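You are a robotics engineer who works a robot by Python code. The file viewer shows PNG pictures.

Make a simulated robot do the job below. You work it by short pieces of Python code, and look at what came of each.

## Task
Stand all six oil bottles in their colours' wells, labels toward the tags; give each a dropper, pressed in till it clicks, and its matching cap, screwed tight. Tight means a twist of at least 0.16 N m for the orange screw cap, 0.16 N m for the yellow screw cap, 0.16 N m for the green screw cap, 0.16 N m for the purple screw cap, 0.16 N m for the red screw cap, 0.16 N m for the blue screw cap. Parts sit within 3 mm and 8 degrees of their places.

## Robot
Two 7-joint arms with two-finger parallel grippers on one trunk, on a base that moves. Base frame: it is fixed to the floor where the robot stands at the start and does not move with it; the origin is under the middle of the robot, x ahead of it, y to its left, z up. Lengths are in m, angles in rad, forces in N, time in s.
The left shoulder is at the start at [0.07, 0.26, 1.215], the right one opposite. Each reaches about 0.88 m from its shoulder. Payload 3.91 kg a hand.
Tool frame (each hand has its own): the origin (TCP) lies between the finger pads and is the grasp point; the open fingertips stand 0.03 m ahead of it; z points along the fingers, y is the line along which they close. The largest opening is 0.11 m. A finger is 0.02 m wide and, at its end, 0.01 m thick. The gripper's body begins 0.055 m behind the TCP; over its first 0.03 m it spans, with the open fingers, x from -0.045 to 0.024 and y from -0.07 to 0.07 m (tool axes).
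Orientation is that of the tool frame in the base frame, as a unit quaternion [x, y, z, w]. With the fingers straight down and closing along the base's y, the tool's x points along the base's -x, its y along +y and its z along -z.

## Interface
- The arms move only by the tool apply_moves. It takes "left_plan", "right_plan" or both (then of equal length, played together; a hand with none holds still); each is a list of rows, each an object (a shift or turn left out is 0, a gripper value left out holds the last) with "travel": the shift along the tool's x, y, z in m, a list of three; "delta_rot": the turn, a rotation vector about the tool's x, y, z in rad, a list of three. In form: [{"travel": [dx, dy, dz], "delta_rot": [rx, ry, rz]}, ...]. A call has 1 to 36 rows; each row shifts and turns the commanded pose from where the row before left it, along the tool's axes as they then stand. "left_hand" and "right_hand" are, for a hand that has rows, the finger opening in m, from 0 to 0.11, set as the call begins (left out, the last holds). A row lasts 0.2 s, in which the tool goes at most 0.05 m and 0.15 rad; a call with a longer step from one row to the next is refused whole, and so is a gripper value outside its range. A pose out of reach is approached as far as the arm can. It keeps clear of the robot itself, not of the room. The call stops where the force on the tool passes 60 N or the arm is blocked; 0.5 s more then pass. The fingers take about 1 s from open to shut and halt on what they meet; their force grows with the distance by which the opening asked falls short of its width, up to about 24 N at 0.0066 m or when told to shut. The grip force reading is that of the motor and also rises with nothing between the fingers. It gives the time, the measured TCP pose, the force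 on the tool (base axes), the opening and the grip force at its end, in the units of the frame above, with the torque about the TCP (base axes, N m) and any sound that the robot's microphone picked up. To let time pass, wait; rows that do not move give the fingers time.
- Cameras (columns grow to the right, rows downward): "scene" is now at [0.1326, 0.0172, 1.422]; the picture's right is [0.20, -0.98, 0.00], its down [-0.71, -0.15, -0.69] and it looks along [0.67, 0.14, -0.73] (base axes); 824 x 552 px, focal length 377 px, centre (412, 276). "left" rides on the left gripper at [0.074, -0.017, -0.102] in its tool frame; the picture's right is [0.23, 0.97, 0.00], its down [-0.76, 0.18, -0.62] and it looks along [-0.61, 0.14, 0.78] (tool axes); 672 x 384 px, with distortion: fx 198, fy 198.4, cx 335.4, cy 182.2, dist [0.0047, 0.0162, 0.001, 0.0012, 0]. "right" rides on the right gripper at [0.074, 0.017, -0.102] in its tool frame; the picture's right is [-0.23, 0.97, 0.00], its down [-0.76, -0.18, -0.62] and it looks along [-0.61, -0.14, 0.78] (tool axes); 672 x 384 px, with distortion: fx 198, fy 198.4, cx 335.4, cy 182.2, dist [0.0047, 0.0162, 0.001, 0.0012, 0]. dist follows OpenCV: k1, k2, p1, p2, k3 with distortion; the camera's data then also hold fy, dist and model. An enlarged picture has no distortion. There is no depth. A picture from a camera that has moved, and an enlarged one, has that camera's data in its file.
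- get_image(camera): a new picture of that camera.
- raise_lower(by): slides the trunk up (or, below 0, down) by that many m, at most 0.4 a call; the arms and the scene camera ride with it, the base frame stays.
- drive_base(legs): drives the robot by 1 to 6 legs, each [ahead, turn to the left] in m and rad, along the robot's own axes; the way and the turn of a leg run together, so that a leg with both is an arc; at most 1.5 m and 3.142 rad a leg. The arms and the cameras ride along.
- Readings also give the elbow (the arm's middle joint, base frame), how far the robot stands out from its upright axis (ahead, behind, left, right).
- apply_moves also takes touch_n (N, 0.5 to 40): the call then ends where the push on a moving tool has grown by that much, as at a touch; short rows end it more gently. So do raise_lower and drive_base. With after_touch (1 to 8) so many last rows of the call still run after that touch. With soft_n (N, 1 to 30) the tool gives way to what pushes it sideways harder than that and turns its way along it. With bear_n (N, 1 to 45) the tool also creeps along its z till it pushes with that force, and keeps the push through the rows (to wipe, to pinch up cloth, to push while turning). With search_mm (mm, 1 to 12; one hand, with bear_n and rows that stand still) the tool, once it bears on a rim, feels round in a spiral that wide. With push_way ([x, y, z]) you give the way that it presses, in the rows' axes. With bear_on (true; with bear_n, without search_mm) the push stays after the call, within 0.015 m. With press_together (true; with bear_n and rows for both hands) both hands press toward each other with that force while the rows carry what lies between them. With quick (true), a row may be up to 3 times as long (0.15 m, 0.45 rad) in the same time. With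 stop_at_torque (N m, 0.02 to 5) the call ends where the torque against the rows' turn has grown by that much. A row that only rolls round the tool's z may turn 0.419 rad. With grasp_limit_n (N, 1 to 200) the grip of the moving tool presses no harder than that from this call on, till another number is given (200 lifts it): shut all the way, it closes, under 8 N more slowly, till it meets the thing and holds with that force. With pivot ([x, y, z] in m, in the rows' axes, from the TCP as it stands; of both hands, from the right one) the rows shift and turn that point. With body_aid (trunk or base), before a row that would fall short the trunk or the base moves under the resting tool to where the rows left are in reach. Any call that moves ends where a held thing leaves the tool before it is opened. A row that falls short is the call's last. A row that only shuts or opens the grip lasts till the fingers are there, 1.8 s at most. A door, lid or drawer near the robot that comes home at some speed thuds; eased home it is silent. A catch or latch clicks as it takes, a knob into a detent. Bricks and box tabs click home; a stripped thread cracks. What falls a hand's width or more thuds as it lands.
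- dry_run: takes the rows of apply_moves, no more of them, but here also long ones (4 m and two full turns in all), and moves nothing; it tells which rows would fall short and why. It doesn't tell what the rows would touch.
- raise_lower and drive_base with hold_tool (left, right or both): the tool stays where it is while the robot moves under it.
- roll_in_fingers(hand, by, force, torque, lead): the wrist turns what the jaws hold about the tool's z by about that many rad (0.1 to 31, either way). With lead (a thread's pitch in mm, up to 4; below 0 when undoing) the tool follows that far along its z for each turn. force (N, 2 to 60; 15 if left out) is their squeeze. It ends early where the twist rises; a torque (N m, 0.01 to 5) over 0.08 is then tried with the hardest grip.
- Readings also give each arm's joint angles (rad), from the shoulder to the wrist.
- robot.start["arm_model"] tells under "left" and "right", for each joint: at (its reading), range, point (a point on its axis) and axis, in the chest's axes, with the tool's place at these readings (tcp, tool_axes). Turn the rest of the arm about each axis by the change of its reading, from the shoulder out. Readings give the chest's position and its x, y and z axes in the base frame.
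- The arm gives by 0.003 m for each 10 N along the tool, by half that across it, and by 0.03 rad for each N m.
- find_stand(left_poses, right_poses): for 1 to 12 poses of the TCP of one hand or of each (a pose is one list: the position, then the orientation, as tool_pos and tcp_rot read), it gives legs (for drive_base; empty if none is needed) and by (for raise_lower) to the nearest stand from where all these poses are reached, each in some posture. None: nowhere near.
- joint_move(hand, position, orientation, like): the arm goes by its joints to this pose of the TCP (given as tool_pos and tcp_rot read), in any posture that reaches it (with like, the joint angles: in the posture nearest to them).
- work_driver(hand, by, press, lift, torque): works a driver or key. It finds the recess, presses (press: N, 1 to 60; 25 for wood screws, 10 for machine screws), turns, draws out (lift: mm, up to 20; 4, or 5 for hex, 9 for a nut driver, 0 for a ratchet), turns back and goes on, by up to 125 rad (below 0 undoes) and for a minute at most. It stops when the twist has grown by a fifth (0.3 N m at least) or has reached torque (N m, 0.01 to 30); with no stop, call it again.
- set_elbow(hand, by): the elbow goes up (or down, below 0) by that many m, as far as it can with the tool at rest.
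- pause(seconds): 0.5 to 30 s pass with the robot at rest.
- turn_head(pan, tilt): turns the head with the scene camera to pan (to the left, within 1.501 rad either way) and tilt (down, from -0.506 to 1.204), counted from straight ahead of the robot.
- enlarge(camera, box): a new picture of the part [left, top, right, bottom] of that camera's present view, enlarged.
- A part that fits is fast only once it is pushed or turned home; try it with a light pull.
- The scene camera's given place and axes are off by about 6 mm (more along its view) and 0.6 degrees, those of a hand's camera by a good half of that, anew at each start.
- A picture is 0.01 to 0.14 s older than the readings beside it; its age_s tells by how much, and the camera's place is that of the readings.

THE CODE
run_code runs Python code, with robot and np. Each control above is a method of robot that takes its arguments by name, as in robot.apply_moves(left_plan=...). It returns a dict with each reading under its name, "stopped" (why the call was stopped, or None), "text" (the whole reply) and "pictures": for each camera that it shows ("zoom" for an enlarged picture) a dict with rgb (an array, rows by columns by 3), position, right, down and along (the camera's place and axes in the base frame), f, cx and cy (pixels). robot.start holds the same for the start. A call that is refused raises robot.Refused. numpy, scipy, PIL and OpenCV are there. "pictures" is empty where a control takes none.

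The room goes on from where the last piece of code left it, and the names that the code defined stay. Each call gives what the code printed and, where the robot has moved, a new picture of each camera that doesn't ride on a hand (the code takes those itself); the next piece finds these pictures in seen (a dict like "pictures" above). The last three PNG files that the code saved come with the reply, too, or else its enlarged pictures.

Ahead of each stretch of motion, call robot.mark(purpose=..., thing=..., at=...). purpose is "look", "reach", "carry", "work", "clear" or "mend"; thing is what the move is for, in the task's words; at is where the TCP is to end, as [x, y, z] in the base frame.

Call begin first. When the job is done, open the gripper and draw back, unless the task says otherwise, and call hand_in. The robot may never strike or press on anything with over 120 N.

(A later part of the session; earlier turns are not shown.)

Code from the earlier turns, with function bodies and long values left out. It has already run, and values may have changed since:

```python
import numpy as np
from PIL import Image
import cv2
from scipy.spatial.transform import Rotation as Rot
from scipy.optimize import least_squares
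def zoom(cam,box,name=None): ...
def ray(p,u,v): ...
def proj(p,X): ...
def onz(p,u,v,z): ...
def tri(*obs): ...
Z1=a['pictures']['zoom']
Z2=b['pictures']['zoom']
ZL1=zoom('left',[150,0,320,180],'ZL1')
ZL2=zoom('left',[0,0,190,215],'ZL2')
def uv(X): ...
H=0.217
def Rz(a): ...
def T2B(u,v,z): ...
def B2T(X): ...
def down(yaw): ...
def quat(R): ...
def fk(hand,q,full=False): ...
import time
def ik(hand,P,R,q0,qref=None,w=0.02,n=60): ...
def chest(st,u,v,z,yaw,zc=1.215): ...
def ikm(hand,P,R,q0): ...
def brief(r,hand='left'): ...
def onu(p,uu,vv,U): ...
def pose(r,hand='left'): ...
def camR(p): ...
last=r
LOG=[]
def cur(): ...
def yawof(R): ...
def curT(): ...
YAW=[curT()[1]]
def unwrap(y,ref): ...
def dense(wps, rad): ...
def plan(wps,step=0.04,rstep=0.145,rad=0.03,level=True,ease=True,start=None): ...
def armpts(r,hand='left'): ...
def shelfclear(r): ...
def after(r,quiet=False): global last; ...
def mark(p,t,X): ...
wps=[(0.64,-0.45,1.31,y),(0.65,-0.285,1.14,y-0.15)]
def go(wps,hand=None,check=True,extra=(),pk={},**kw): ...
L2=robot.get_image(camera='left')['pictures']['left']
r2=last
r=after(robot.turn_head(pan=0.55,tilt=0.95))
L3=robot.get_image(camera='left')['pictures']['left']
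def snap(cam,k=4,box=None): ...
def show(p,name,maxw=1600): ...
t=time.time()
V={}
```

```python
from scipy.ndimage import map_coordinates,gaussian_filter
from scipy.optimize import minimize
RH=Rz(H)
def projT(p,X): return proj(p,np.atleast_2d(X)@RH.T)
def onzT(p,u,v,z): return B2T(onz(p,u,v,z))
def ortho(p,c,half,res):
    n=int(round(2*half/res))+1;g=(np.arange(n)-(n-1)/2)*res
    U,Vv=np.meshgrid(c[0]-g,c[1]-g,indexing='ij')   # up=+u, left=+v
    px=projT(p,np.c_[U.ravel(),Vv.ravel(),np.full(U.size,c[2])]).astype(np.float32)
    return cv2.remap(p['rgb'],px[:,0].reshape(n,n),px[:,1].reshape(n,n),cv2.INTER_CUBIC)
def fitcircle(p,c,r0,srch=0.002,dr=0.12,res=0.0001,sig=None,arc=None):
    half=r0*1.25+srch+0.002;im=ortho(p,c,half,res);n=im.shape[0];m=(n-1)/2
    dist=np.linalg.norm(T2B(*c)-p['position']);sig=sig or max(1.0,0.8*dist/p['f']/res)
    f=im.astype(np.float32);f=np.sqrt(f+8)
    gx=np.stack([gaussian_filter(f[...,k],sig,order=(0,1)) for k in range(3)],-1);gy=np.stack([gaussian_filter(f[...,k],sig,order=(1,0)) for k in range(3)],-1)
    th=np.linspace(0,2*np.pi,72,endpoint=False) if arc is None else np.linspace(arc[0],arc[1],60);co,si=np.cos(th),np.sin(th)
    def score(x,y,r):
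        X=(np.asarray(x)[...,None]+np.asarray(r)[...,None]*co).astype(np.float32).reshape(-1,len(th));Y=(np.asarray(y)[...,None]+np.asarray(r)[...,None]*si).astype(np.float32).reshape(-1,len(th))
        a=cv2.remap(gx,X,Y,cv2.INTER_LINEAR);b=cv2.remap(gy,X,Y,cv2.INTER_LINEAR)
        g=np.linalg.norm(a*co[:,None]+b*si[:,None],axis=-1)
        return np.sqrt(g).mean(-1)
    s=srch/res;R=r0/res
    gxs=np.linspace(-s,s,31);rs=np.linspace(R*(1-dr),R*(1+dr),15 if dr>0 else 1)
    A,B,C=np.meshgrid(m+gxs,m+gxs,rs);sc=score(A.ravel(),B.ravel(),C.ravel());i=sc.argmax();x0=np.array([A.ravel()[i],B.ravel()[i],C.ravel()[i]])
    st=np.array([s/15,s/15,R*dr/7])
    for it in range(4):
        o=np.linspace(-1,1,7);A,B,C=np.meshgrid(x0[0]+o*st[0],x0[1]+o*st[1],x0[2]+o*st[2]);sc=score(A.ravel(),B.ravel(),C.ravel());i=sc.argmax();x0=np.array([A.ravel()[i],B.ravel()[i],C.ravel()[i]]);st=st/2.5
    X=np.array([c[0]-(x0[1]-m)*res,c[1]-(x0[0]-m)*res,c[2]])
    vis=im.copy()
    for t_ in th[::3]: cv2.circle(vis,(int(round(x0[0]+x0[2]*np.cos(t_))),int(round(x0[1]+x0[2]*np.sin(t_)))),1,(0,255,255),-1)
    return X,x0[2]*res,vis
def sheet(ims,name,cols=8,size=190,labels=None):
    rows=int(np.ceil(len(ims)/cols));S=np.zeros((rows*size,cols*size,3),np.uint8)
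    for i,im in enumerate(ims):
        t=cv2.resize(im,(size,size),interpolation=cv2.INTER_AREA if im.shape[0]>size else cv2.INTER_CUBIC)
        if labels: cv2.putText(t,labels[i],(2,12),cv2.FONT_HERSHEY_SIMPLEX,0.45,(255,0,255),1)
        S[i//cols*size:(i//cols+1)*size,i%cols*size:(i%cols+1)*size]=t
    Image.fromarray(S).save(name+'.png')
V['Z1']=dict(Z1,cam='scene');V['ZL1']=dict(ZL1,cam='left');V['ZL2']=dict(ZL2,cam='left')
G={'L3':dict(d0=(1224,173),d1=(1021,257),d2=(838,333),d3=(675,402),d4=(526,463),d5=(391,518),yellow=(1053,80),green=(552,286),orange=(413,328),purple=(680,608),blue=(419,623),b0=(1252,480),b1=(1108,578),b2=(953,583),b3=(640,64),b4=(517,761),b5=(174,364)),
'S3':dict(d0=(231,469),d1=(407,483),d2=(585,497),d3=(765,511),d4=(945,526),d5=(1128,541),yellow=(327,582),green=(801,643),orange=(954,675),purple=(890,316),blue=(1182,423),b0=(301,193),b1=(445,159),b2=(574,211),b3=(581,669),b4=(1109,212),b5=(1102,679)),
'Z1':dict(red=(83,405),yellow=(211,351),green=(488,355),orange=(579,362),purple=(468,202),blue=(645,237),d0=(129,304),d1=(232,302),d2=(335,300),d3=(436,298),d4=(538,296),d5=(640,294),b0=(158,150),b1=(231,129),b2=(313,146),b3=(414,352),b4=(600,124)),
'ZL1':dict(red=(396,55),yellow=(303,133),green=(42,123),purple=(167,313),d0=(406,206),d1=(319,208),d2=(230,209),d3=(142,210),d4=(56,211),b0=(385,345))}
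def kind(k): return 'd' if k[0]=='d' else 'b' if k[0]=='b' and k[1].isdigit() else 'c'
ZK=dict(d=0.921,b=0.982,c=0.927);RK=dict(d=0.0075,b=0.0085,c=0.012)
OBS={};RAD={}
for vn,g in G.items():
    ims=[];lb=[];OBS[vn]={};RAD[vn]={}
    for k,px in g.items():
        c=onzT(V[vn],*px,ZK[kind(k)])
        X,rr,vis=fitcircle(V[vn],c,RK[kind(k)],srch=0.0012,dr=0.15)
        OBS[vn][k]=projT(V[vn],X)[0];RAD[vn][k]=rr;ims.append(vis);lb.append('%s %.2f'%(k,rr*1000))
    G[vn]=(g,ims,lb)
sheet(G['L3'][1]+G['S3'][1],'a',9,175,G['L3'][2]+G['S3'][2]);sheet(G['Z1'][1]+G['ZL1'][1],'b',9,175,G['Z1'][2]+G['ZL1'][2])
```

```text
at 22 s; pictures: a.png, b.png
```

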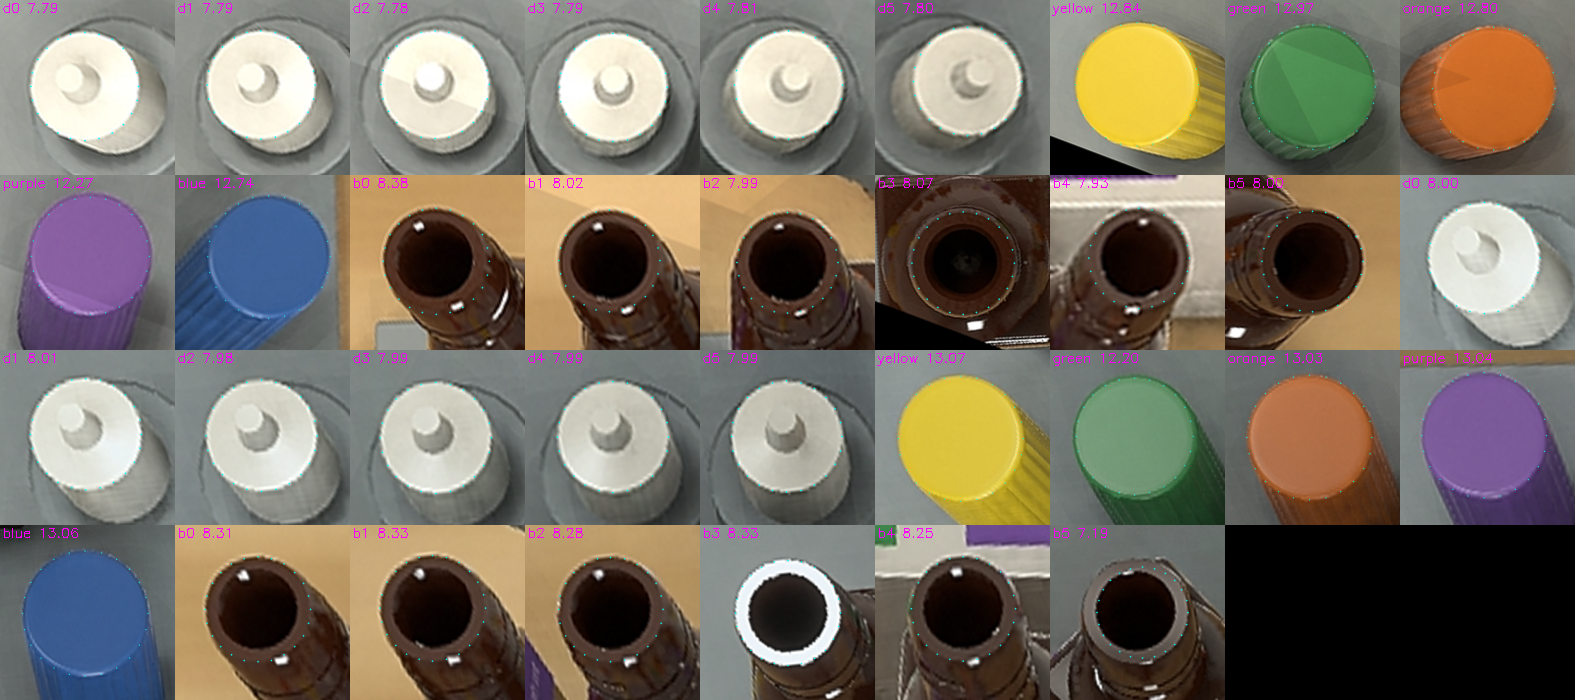

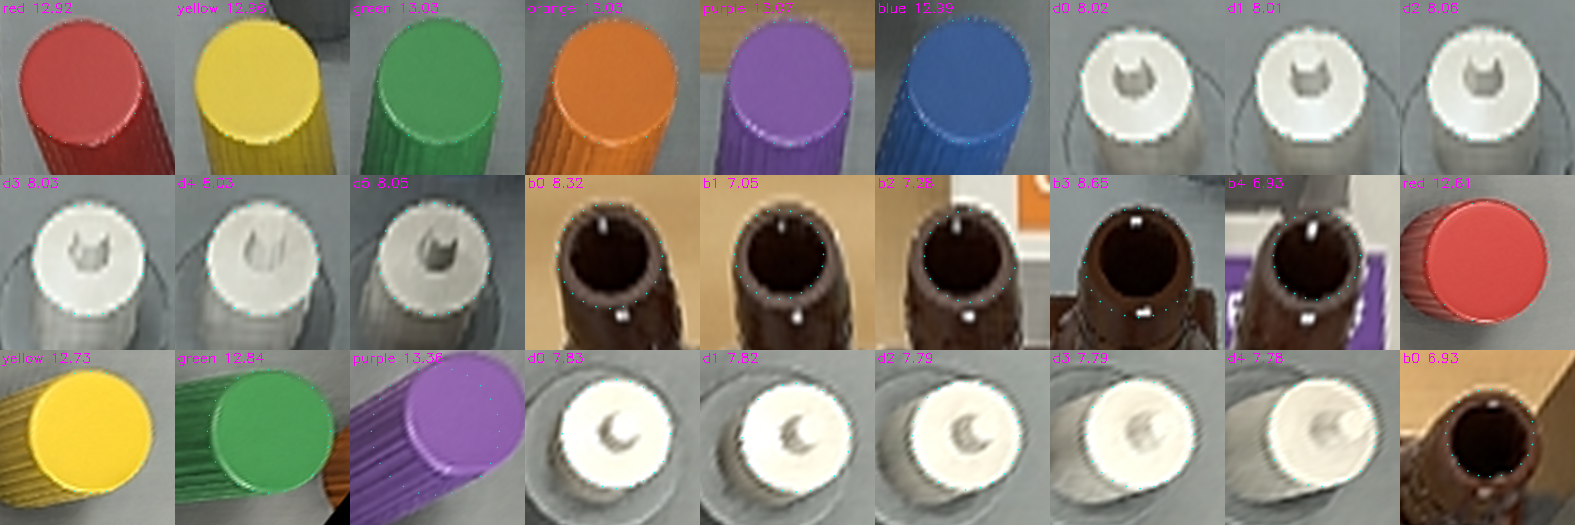

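```python
def fitrect(p,c,hu,hv,yaw=0.0,srch=0.002,res=0.00012,dsz=0.0015,dyaw=0.03,sides=(0,1,2,3)):
    half=max(hu,hv)*1.3+srch+0.003;im=ortho(p,c,half,res);n=im.shape[0];m=(n-1)/2
    dist=np.linalg.norm(T2B(*c)-p['position']);sig=max(1.2,0.9*dist/p['f']/res)
    f=np.sqrt(im.astype(np.float32)+8)
    gx=np.stack([gaussian_filter(f[...,k],sig,order=(0,1)) for k in range(3)],-1);gy=np.stack([gaussian_filter(f[...,k],sig,order=(1,0)) for k in range(3)],-1)
    s=np.linspace(-0.85,0.85,20);o=np.ones(20)
    SA=[(o,s,1,0),(s,o,0,1),(-o,s,1,0),(s,-o,0,1)]
    a=np.concatenate([SA[i][0] for i in sides]);b=np.concatenate([SA[i][1] for i in sides]);na=np.concatenate([SA[i][2]*o for i in sides]);nb=np.concatenate([SA[i][3]*o for i in sides])
    def pix(x):
        x=np.atleast_2d(x);cy_,sy=np.cos(x[:,4:5]),np.sin(x[:,4:5])
        du=x[:,0:1]+cy_*a*x[:,2:3]-sy*b*x[:,3:4];dv=x[:,1:2]+sy*a*x[:,2:3]+cy_*b*x[:,3:4]
        return (m-dv/res).astype(np.float32),(m-du/res).astype(np.float32),cy_*na-sy*nb,sy*na+cy_*nb
    def score(x):
        X,Y,nu,nv=pix(x);A=cv2.remap(gx,X,Y,cv2.INTER_LINEAR);B=cv2.remap(gy,X,Y,cv2.INTER_LINEAR)
        return np.sqrt(np.linalg.norm(A*nv[...,None]+B*nu[...,None],axis=-1)).mean(-1)
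    x0=np.array([0,0,hu,hv,yaw])
    for it,sc_ in enumerate((1,0.5,0.2,0.07)):
        for (i,j) in ((0,2),(1,3)):
            A,B=np.meshgrid(np.linspace(-srch,srch,31)*sc_,np.linspace(-dsz,dsz,21)*sc_);X=np.tile(x0,(A.size,1));X[:,i]+=A.ravel();X[:,j]+=B.ravel();x0=X[score(X).argmax()]
        X=np.tile(x0,(31,1));X[:,4]+=np.linspace(-dyaw,dyaw,31)*sc_;x0=X[score(X).argmax()]
    vis=im.copy();X,Y,_,_=pix(x0)
    for xx,yy in zip(X[0][::2],Y[0][::2]): cv2.circle(vis,(int(round(xx)),int(round(yy))),2,(0,255,255),-1)
    return np.array([c[0]+x0[0],c[1]+x0[1],c[2]]),x0[2:],vis
ims=[];lb=[]
for vn in ('L3','S3','Z1'):
    for k,px in G[vn][0].items():
        if kind(k)=='b':
            X,rr,vis=fitcircle(V[vn],onzT(V[vn],*px,0.982),0.0061,srch=0.0012,dr=0.08)
            OBS[vn][k]=projT(V[vn],X)[0];ims.append(vis);lb.append('%s %.2f'%(k,rr*1000))
for k in ('purple','b0'): OBS['ZL1'].pop(k)
V['Z2']=dict(Z2,cam='scene');OBS['Z2']={}
GW={'L3':dict(w1=(782,773),w2=(682,802),w3=(587,827),t1=(767,727),t2=(660,758),t3=(563,787),t4=(470,815)),
'S3':dict(w1=(910,90),w2=(1049,101),w3=(1189,113),w4=(1330,125),w5=(1473,136),t1=(890,153),t2=(1033,164),t3=(1176,177),t4=(1321,189),t5=(1467,201)),
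'Z2':dict(w0=(116,197),w1=(230,196),w2=(343,195),w3=(457,194),w4=(569,193),t0=(118,238),t1=(235,237),t2=(351,236),t4=(585,234))}
for vn,g in GW.items():
    for k,px in g.items():
        c=onzT(V[vn],*px,0.926)
        X,s,vis=fitrect(V[vn],c,*((0.016,0.016) if k[0]=='w' else (0.0095,0.0225)))
        OBS[vn][k]=projT(V[vn],X)[0];ims.append(vis);lb.append('%s %.1f %.1f %.3f'%(k,s[0]*2000,s[1]*2000,s[2]))
sheet(ims,'a',9,175,lb)
```

```text
at 22 s; pictures: a.png
```

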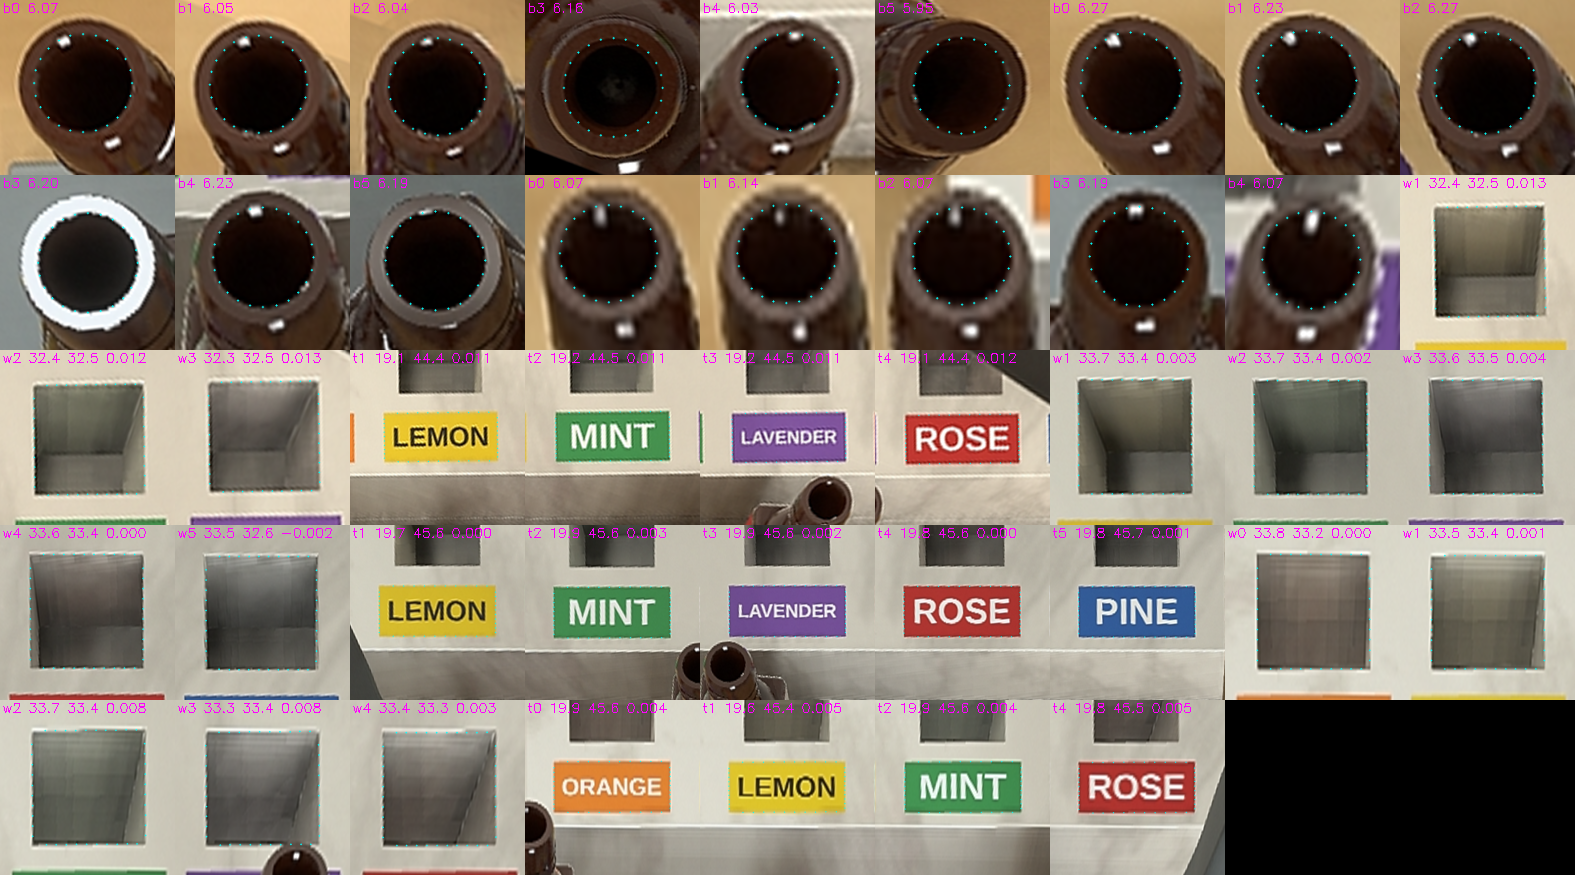

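```python
def mark_pts(p,X,name,k=1,col=(255,0,255)):
    im=cv2.resize(p['rgb'],None,fx=k,fy=k,interpolation=cv2.INTER_CUBIC)
    for x,y in proj(p,X): cv2.drawMarker(im,(int(round((x+.5)*k-.5)),int(round((y+.5)*k-.5))),col,cv2.MARKER_CROSS,9,1)
    if name: Image.fromarray(im).save(name+'.png')
    return im
P,R=cur()
FC=np.array([[x,y,zz] for y in (-0.055,0.055) for x in (0.01,-0.01) for zz in (0.03,0.0)])
za=zoom('left',[200,110,312,174]);zb=zoom('left',[370,145,482,209])
ia=mark_pts(za,P+FC@R.T,None,2);ib=mark_pts(zb,P+FC@R.T,None,2)
Image.fromarray(np.vstack([ia,ib])).save('a.png')
print(R.T@(L3['position']-P),Rot.from_matrix(R.T@camR(L3)).as_rotvec())
P2,R2=pose(r2);print(R2.T@(L2['position']-P2),Rot.from_matrix(R2.T@camR(L2)).as_rotvec())
print({k:v for k,v in za.items() if k!='rgb'});print({k:v for k,v in zb.items() if k!='rgb'})
```

```text
[ 0.0732 -0.0188 -0.1017] [-0.566  -0.4498  1.2885]
[ 0.0738 -0.0179 -0.1015] [-0.5675 -0.4531  1.2877]
{'position': array([0.5391, 0.0588, 1.2406]), 'right': array([ 0.1433,  0.9897, -0.0002]), 'down': array([ 0.7736, -0.1118,  0.6237]), 'along': array([ 0.6172, -0.0896, -0.7816]), 'f': 1190.7, 'cx': 811.9, 'cy': 433.3, 'age_s': 0.052}
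{'position': array([0.5391, 0.0588, 1.2406]), 'right': array([ 0.1433,  0.9897, -0.0002]), 'down': array([ 0.7736, -0.1118,  0.6237]), 'along': array([ 0.6172, -0.0896, -0.7816]), 'f': 1190.7, 'cx': -204.5, 'cy': 223.3, 'age_s': 0.052}
at 22 s; pictures: a.png
```

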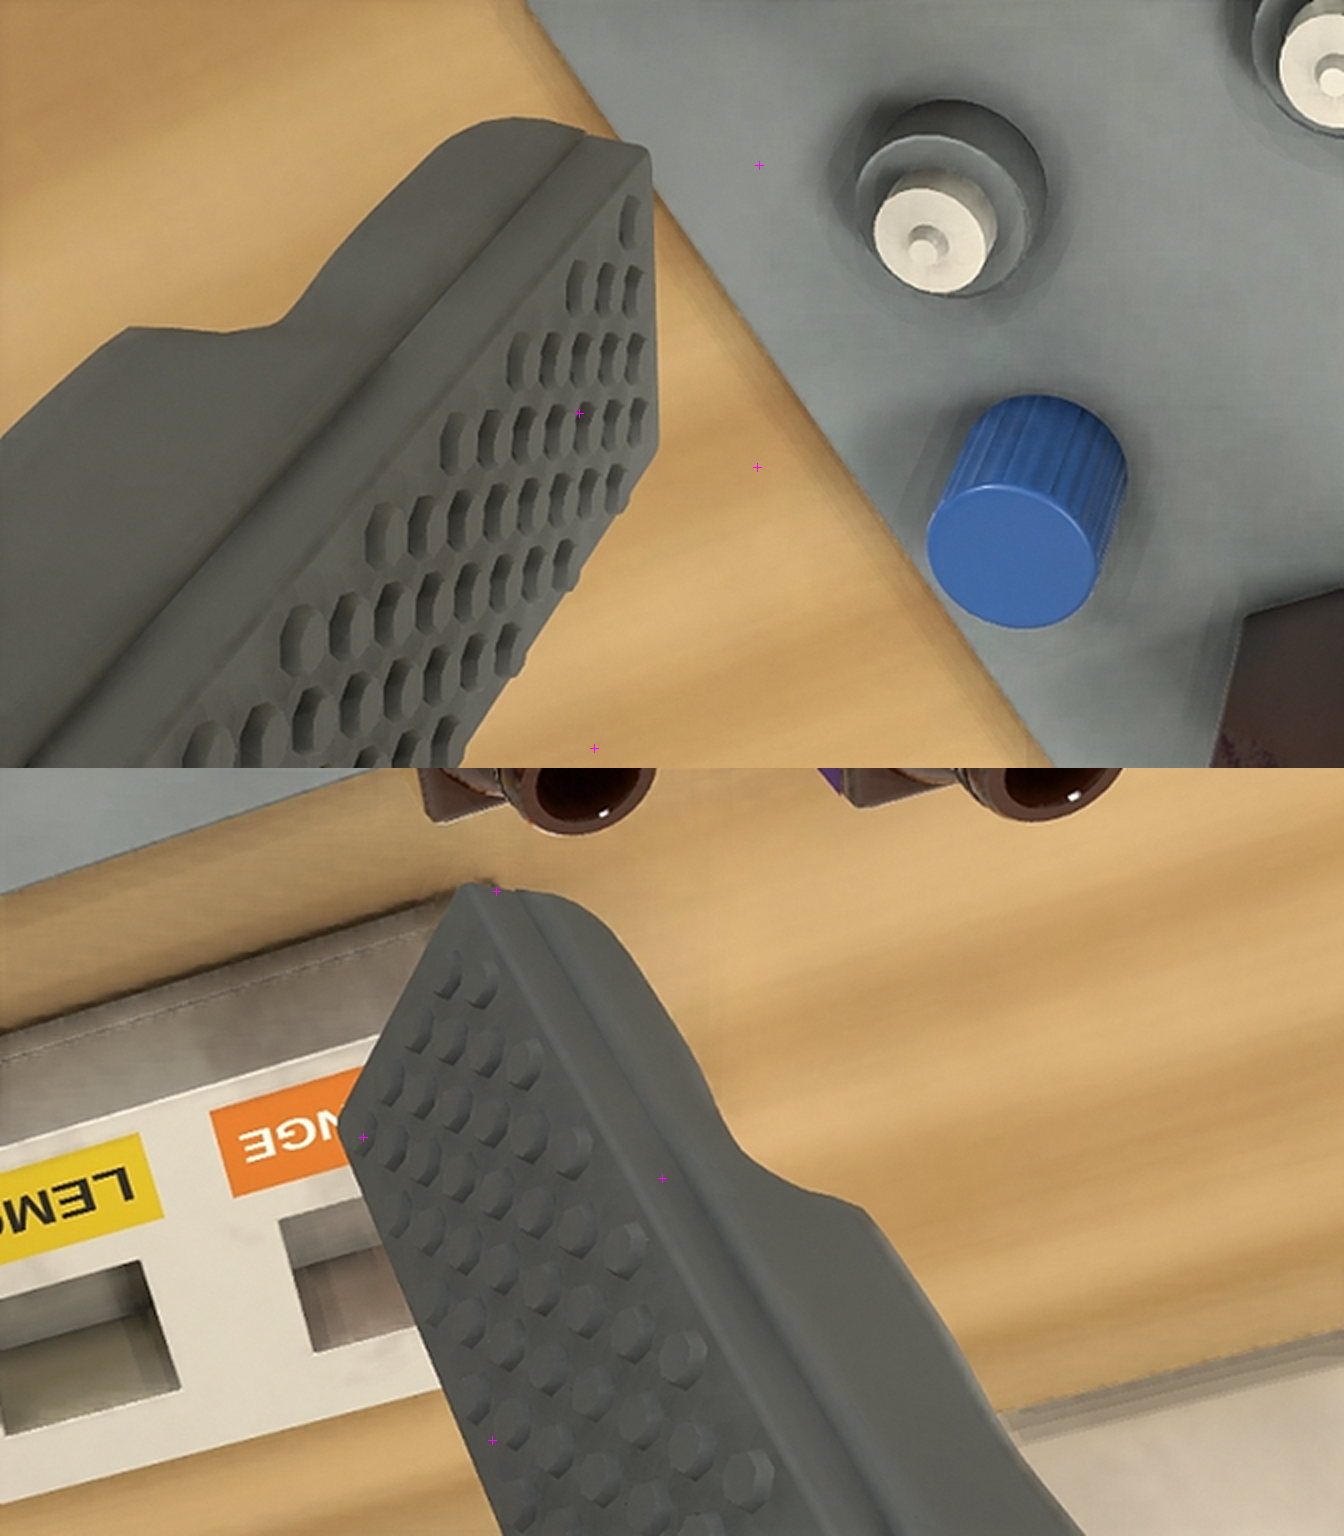

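```python
def nrm(p,u,v): return np.array([(u-p['cx'])/p['f'],(v-p['cy'])/p['f']])
FOBS=np.array([nrm(za,326.2,73.8),nrm(za,330.2,227.2),nrm(zb,234.2,55.8),nrm(zb,167.8,176.8)])
FPT=np.array([[1,-1],[-1,-1],[1,1],[-1,1]],float)
M0p=np.array([0.0735,-0.0180,-0.1016]);M0R=Rot.from_rotvec([-0.5662,-0.4505,1.2885]).as_matrix()
def orth(R):
    U,_,Vt=np.linalg.svd(R);return U@Vt
V['ZL1']['read']=V['ZL2']['read']=robot.start
GROUP={'ZL2':'ZL1','Z2':'Z1'}
def tool_meas(p):
    Rc=orth(camR(p));R1=Rc@M0R.T;P1=p['position']-R1@M0p
    P2,R2=pose(p['read'])
    R=Rot.from_rotvec(0.35*Rot.from_matrix(R2@R1.T).as_rotvec()).as_matrix()@R1
    return (P1+P2)/2,R
def rv(x): return Rot.from_rotvec(x).as_matrix()
def zclass(k):
    k=k.split('_')[0]
    if k[0] in 'wt' and k[1].isdigit(): return k[0]
    if k[0] in 'dbnh' and k[1].isdigit(): return k[0]
    if k in('red','yellow','green','orange','purple','blue'): return 'c'
    return k
BA={}
def solveBA(views=None,verbose=True):
    views=views or [v for v in OBS if OBS[v]]
    names=sorted({k for v in views for k in OBS[v]});zc=sorted({zclass(k) for k in names});gs=sorted({GROUP.get(v,v) for v in views})
    Z0=dict(d=0.921,b=0.982,c=0.927,w=0.926,t=0.926,n=0.985,h=0.91)
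    x0=np.zeros(12+3+6*len(gs)+len(zc)+2*len(names));x0[12:15]=[0.0098,0.055,0.03]
    iz=15+6*len(gs);ip=iz+len(zc)
    x0[iz:ip]=[Z0.get(c,0.93) for c in zc]
    for i,k in enumerate(names):
        v=[v for v in views if k in OBS[v]][0];x0[ip+2*i:ip+2*i+2]=onzT(V[v],*OBS[v][k],Z0.get(zclass(k),0.93))[:2]
    pre={}
    for v in views:
        p=V[v];ks=list(OBS[v]);pre[v]=dict(i=np.array([names.index(k) for k in ks]),o=np.array([nrm(p,*OBS[v][k]) for k in ks]),g=15+6*gs.index(GROUP.get(v,v)),base=tool_meas(p) if p['cam']=='left' else (p['position'],orth(camR(p))),ks=ks)
    zi=np.array([zc.index(zclass(k)) for k in names])
    def campose(x,v):
        P,R=pre[v]['base'];g=pre[v]['g'];P=P+x[g:g+3];R=rv(x[g+3:g+6])@R
        if V[v]['cam']=='left': return P+R@(M0p+x[0:3]),R@M0R@rv(x[3:6])
        return P+R@x[6:9],R@rv(x[9:12])
    def res(x,det=False):
        X=np.c_[x[ip:].reshape(-1,2),x[iz:ip][zi]]@RH.T;out=[];D={}
        for v in views:
            C,Rc=campose(x,v);Y=(X[pre[v]['i']]-C)@Rc;e=(Y[:,:2]/Y[:,2:]-pre[v]['o'])*Y[:,2:]
            sg=np.hypot(0.00008,0.35*Y[:,2:]/V[v]['f']);out.append((e/sg).ravel());D[v]=e
        F=np.c_[FPT*x[12:14],np.full(4,x[14])];Y=(F-M0p-x[:3])@(M0R@rv(x[3:6]));e=(Y[:,:2]/Y[:,2:]-FOBS)*Y[:,2:];out.append(e.ravel()/0.00015);D['fing']=e
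        out+=[x[0:3]/0.004,x[3:6]/0.005,x[6:9]/0.007,x[9:12]/0.01,(x[12:15]-[0.0098,0.055,0.03])/[0.0005,0.0004,0.0005]]
        for gname in gs:
            g=15+6*gs.index(gname);early=gname in('Z1','ZL1')
            out+=[x[g:g+3]/(0.0015 if early else 0.0006),x[g+3:g+6]/(0.002 if early else 0.0015)]
        return D if det else np.concatenate(out)
    s=least_squares(res,x0,loss='soft_l1',f_scale=2.0,x_scale=1e-3);x=s.x
    cov=np.linalg.inv(s.jac.T@s.jac);sd=np.sqrt(np.diag(cov))
    BA.update(Mp=M0p+x[:3],MR=M0R@rv(x[3:6]),Sp=x[6:9],SR=rv(x[9:12]),pts={k:np.r_[x[ip+2*i:ip+2*i+2],x[iz+zi[i]]] for i,k in enumerate(names)},cams={v:campose(x,v) for v in views},fing=x[12:15])
    if verbose:
        print('cost',s.cost,'n',len(s.fun));print('left mount',x[:6]*1000,'sd',(sd[:6]*1000).round(2));print('scene',x[6:12]*1000,'fing',x[12:15])
        print('z',dict(zip(zc,x[iz:ip].round(4))),sd[iz].round(4))
        D=res(x,True)
        for v in D:
            w=np.linalg.norm(D[v],axis=1)*1000
            print(v,'rms',np.sqrt((w**2).mean()).round(2),'max',w.max().round(2),pre[v]['ks'][w.argmax()] if v in pre else '', (x[pre[v]['g']:pre[v]['g']+6]*1000).round(1) if v in pre else '')
solveBA()
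for k,X in BA['pts'].items(): print(k,X)
```

```text
cost 12.059503330685303 n 217
left mount [-2.2394  4.0187  3.8918 -1.2435 -3.6308  5.1207] sd [0.57 0.34 1.04 1.9  1.91 1.28]
scene [ 1.8371  3.0063  4.321  -8.9036  0.2402 -3.3677] fing [0.0097 0.0552 0.0299]
z {'b': np.float64(0.9698), 'c': np.float64(0.9176), 'd': np.float64(0.9101), 't': np.float64(0.9133), 'w': np.float64(0.913)} 0.0017
L3 rms 0.07 max 0.27 purple [-0.1 -0.1 -0.  -0.7 -0.1  0.4]
S3 rms 0.05 max 0.17 purple [ 0.   0.  -0.   0.1  0.4  0.1]
Z1 rms 0.09 max 0.17 green [-0.2 -0.3 -0.3 -0.5 -0.3 -0.1]
ZL1 rms 0.17 max 0.35 green [ 0.6  0.4  0.3 -0.1  0.6 -0.6]
Z2 rms 0.02 max 0.04 t4 [-0.2 -0.3 -0.3 -0.5 -0.3 -0.1]
fing rms 0.16 max 0.25  
b0 [0.7185 0.11   0.9698]
b1 [0.7407 0.0636 0.9698]
b2 [0.7217 0.0087 0.9698]
b3 [ 0.539  -0.0497  0.9698]
b4 [ 0.7437 -0.1833  0.9698]
b5 [ 0.5546 -0.2118  0.9698]
blue [ 0.6899 -0.2149  0.9176]
d0 [0.6356 0.1268 0.9101]
d1 [0.637  0.0609 0.9101]
d2 [ 0.6383 -0.0049  0.9101]
d3 [ 0.6396 -0.0708  0.9101]
d4 [ 0.6409 -0.1367  0.9101]
d5 [ 0.6423 -0.2025  0.9101]
green [ 0.5841 -0.0987  0.9176]
orange [ 0.5778 -0.1532  0.9176]
purple [ 0.7265 -0.098   0.9176]
red [0.5465 0.1416 0.9176]
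t0 [ 0.8106 -0.0214  0.9133]
t1 [ 0.811  -0.0792  0.9133]
t2 [ 0.8114 -0.1371  0.9133]
t3 [ 0.8117 -0.195   0.9133]
t4 [ 0.812  -0.2529  0.9133]
t5 [ 0.8124 -0.3108  0.9133]
w0 [ 0.8454 -0.0212  0.913 ]
w1 [ 0.8457 -0.0791  0.913 ]
w2 [ 0.8461 -0.1369  0.913 ]
w3 [ 0.8464 -0.1948  0.913 ]
w4 [ 0.8467 -0.2526  0.913 ]
w5 [ 0.8469 -0.3105  0.913 ]
yellow [0.5886 0.0706 0.9176]
at 22 s; pictures: none, as the robot has not moved
```

```python
def setcam(p,C,Rc): 
    q=dict(p);q.update(position=C,right=Rc[:,0],down=Rc[:,1],along=Rc[:,2]);return q
def fixv(v): return setcam(V[v],*BA['cams'][v])
def fix(p):
    if p['cam']=='left':
        P,R=tool_meas(p);return setcam(p,P+R@BA['Mp'],R@BA['MR'])
    R=orth(camR(p));return setcam(p,p['position']+R@BA['Sp'],R@BA['SR'])
A_,B_=fixv('L3'),fixv('S3')
for n,a_,b_ in [('matBR',(455,724),(1287,315)),('matFR',(128,250),(1214,903)),('matBL',(1290,442),(257,237)),('b2 botFL',(921,456),(578,372)),('b2 botFR',(857,480),(657,379)),('b2 shFR',(893,537),(619,290)),('b2 shFL',(972,509),(541,279)),('rackFR',(335,800),(1553,238)),('w1 floor BL',(0,0),(0,0))][:-1]:
    X,e=tri((A_,*a_),(B_,*b_));print(n,B2T(X),round(e[0]*1000,2))
ims=[];lb=[]
for k in ['b0','b1','b2','b3','b4','b5']:
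    for p in (A_,B_):
        c=BA['pts'][k].copy();c[2]=0.951
        im=ortho(p,c,0.028,0.00014);im=(255*(im/255.)**0.6).astype(np.uint8)
        cv2.drawMarker(im,(200,200),(0,255,0),cv2.MARKER_CROSS,10,1);ims.append(im);lb.append(k)
sheet(ims,'a',4,400,lb)
```

```text
matBR [ 0.7694 -0.2444  0.8846] 0.13
matFR [ 0.5192 -0.2494  0.8863] 0.59
matBL [0.7592 0.1745 0.8868] 0.16
b2 botFL [0.7038 0.0215 0.8939] 0.5
b2 botFR [ 0.7089 -0.0057  0.8859] 0.22
b2 shFR [ 0.7118 -0.0036  0.9385] 0.8
b2 shFL [0.7119 0.0266 0.939 ] 0.4
rackFR [ 0.8052 -0.3454  0.8882] 10.09
at 22 s; pictures: a.png
```

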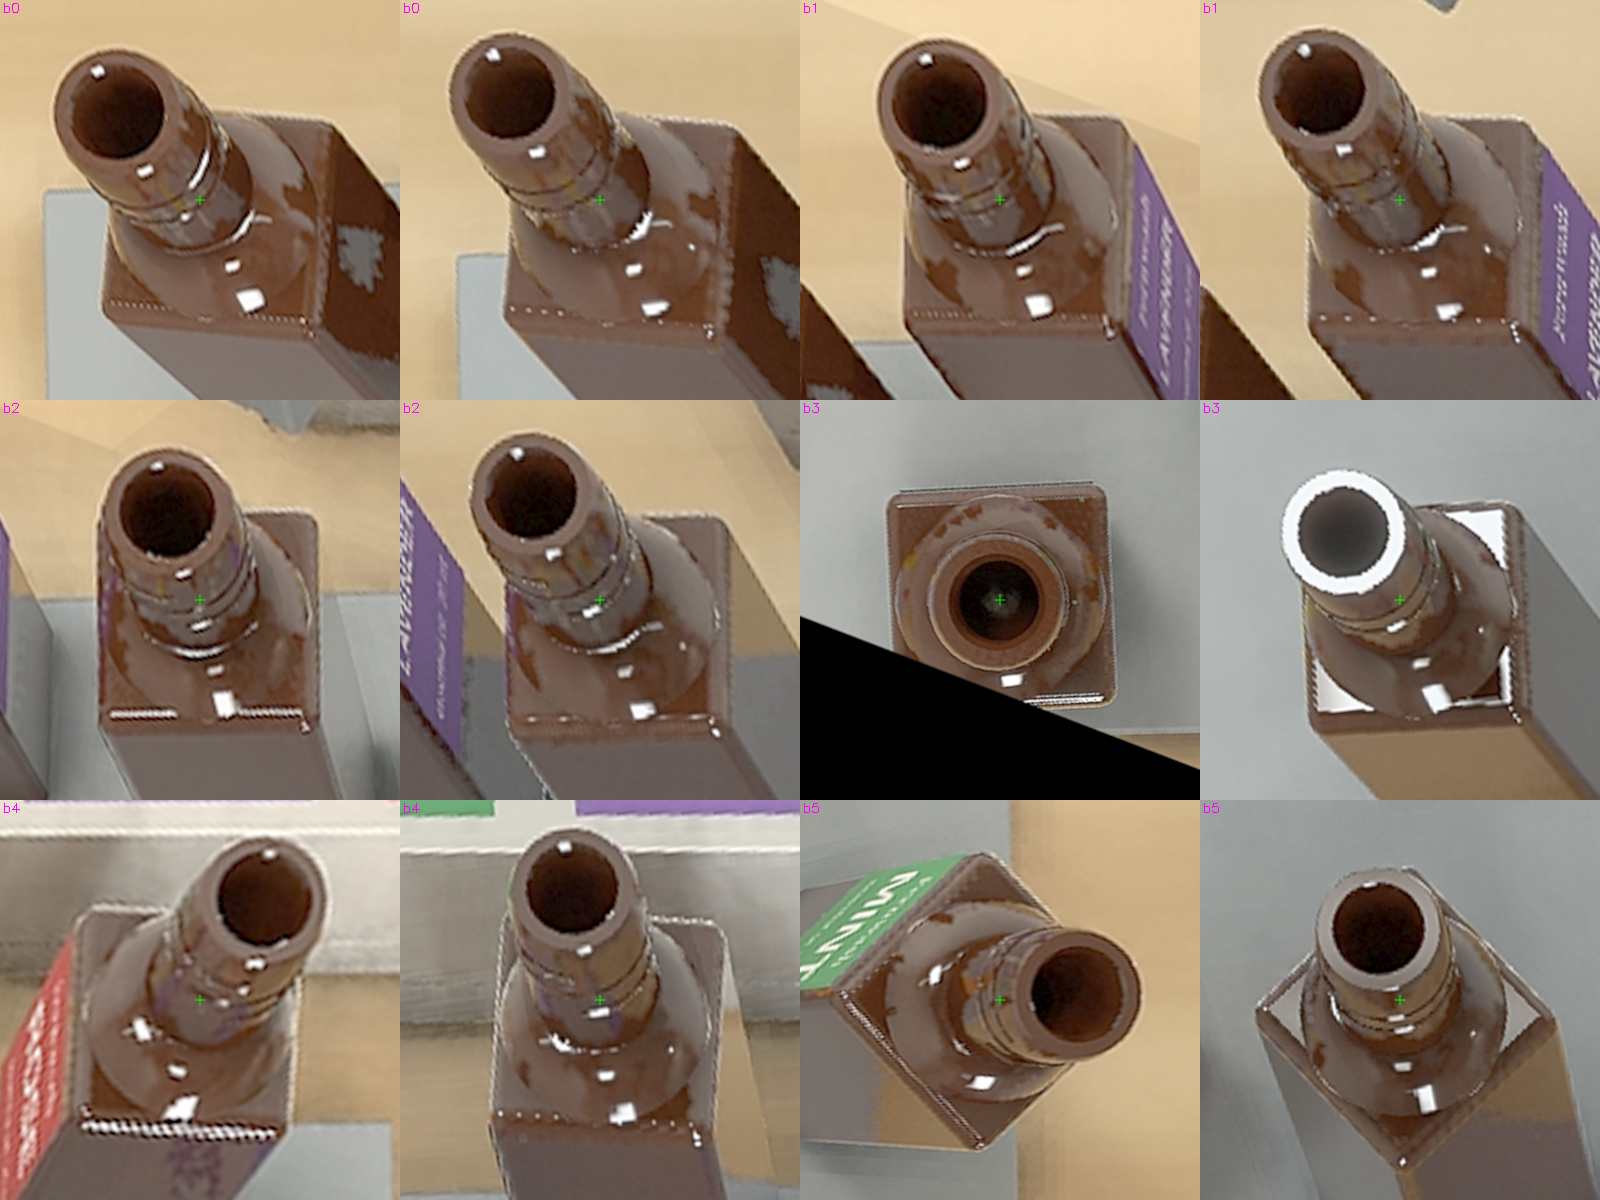

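```python
PT=BA['pts']
def circ(c,r,z,n=48): 
    t=np.linspace(0,2*np.pi,n);return np.c_[c[0]+r*np.cos(t),c[1]+r*np.sin(t),np.full(n,z)]
def sq(c,hw,z,yaw=0,n=12):
    C=np.array([[1,1],[-1,1],[-1,-1],[1,-1],[1,1]])*hw;P=np.vstack([np.linspace(C[i],C[i+1],n) for i in range(4)])@Rz(yaw)[:2,:2].T
    return np.c_[P+np.array(c[:2]),np.full(len(P),z)]
def overlay(p,curves,size=400,pad=12,gam=0.7):
    px=[projT(p,c) for c in curves];A=np.vstack(px);lo=A.min(0)-pad;hi=A.max(0)+pad;w=(hi-lo).max();c=(lo+hi)/2;s=size/w
    M=np.array([[s,0,size/2-s*c[0]],[0,s,size/2-s*c[1]]]);im=cv2.warpAffine(p['rgb'],M,(size,size),flags=cv2.INTER_CUBIC);im=(255*(im/255.)**gam).astype(np.uint8)
    cols=[(0,255,255),(255,0,255),(0,255,0),(255,255,0),(255,0,0),(0,100,255)]
    for i,q in enumerate(px):
        for x,y in q@M[:,:2].T+M[:,2]: cv2.circle(im,(int(round(x)),int(round(y))),1,cols[i%6],-1)
    return im
X,s,vis=fitrect(B_,PT['w2'],0.0168,0.0168);print('well',s*[2,2,1])
X,s,vis=fitrect(A_,PT['w2'],0.0168,0.0168);print('well',s*[2,2,1])
for k in ('d2','green','b3'):
    print(k,[round(fitcircle(p,PT[k],dict(d=.008,c=.013,b=.0083)[kind(k)],dr=0.08,srch=0.0005)[1]*1000,2) for p in (A_,B_)])
BY=dict(b0=-0.095,b1=-0.045,b2=0.0,b3=0.045,b4=-0.07,b5=-0.813)
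ims=[]
for p in (A_,B_):
    for k in ('b5','b2'): ims.append(overlay(p,[sq(PT[k],0.0153,0.946,BY[k]),sq(PT[k],0.0153,0.886,BY[k]),circ(PT[k],0.0083,0.9698)]))
    ims.append(overlay(p,[sq(PT['w2'],0.0168,0.913,0.006),sq(PT['w2'],0.0168,0.889,0.006)]))
    ims.append(overlay(p,[circ(PT['d1'],0.0081,0.9101),circ(PT['d1'],0.0081,0.901),circ(PT['d1'],0.0135,0.900),circ(PT['d1'],0.0135,0.886),circ(PT['d1'],0.002,0.914,12)]))
    ims.append(overlay(p,[circ(PT['yellow'],0.0132,0.9176),circ(PT['yellow'],0.0132,0.886)]))
    ims.append(overlay(p,[sq(PT['b0'],0.0153,0.946,BY['b0']),sq(PT['b0'],0.0153,0.886,BY['b0']),circ(PT['b0'],0.0083,0.9698)]))
sheet(ims,'a',4,400)
```

```text
well [0.0335 0.0335 0.0074]
well [0.0335 0.0335 0.0075]
d2 [np.float64(7.96), np.float64(7.97)]
green [np.float64(12.89), np.float64(12.17)]
b3 [np.float64(8.33), np.float64(8.36)]
at 22 s; pictures: a.png
```

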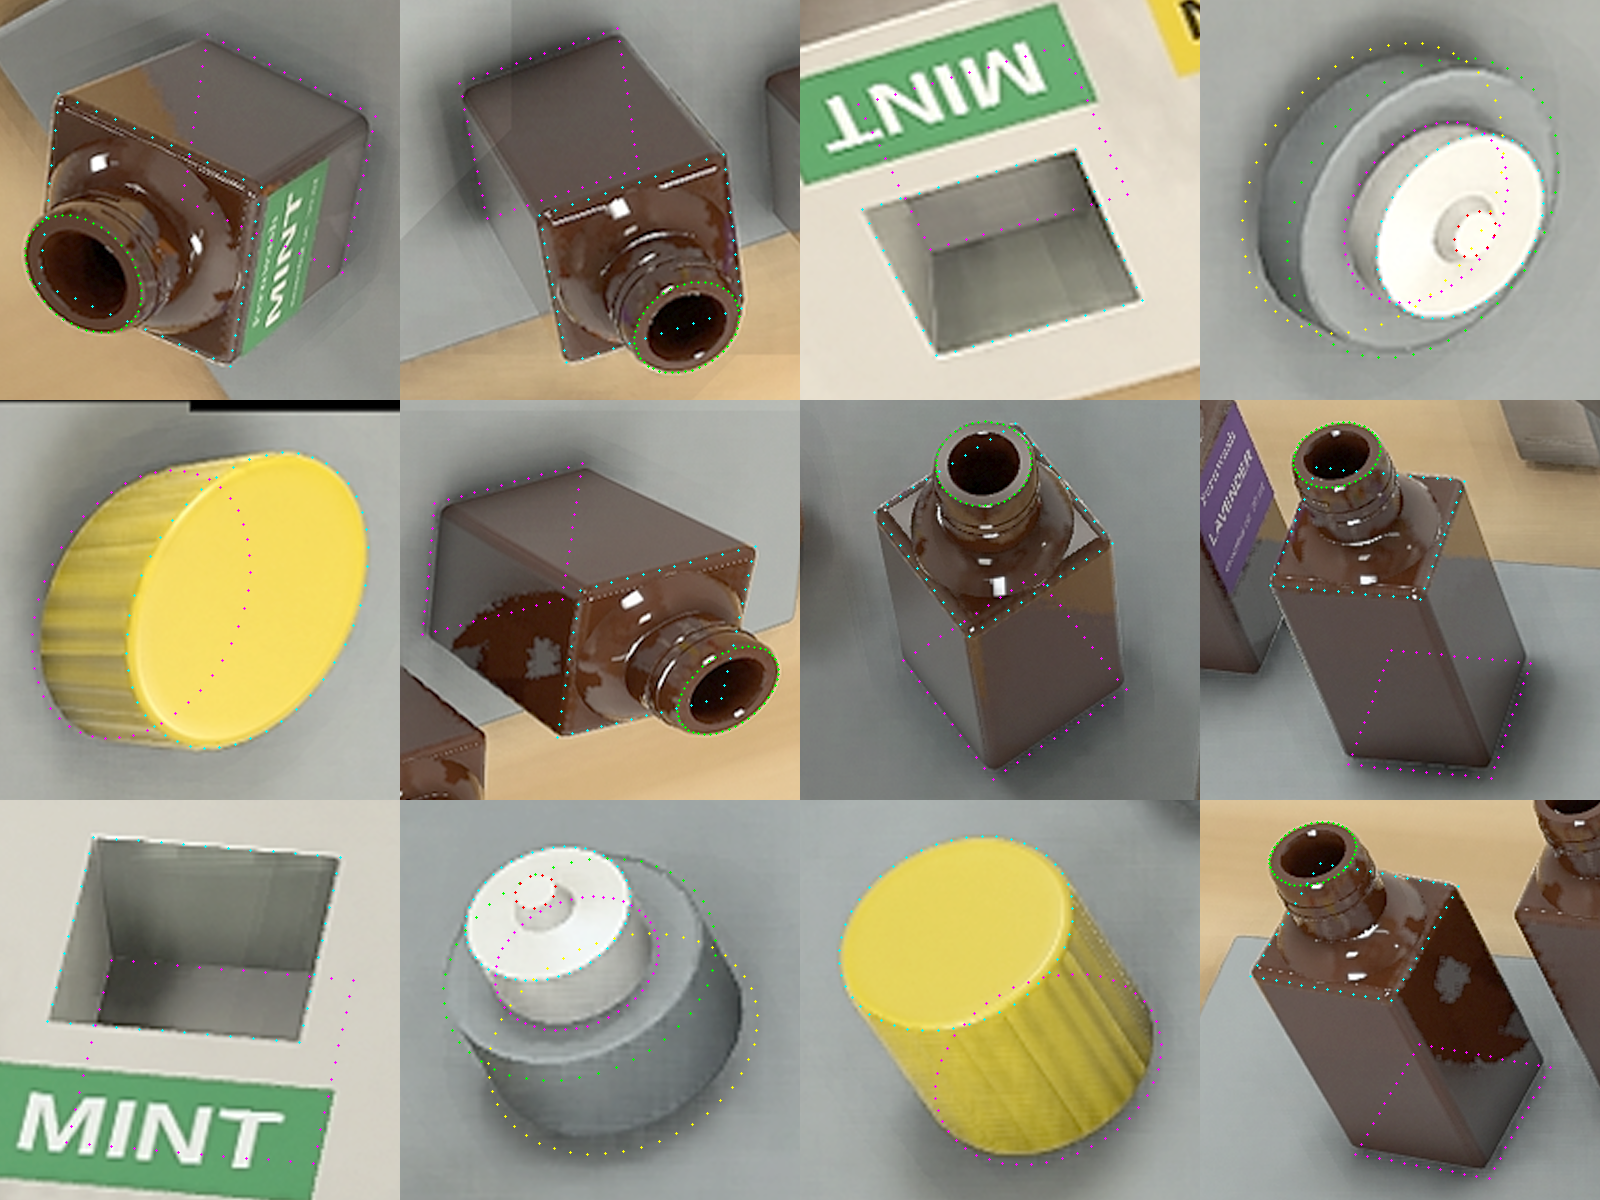

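```python
for px in [(494,204),(116,177),(497,418)]: print('table corner',onzT(fix(dict(seen['scene'],cam='scene')),*px,0.8835))
RY=0.0065
g=PT['b4'];yg=-np.pi/2+BY['b4']
mark('reach','rose oil bottle',(g[0],g[1],0.952))
r=go([(g[0],g[1],1.05,yg+0.1),(g[0],g[1],1.01,yg)],hand=0.052)
V['L4']=snap('left',4,[130,0,560,240]);show(V['L4'],'a')
```

```text
table corner [ 0.9755 -0.4464  0.8835]
table corner [0.9595 0.6094 0.8835]
table corner [ 0.4221 -0.4464  0.8835]
t 24.3 | T [ 0.7433 -0.1859  1.0104] yaw -1.641 tilt [-0.003  0.   ] F [0.7 0.8 0.6] Tq [0.03, 0.0, 0.01] w 0.0524 gf 0.0
   q [1.618, 0.714, -2.182, 1.541, -0.993, 0.056, 1.201] elbow [ 0.65 -0.01  1.4 ] shelf 0.075 chest z 1.4054
   >> left joints allow a turn about the tool's z of: [4.363, -1.92]
at 24 s; pictures: scene, a.png
```

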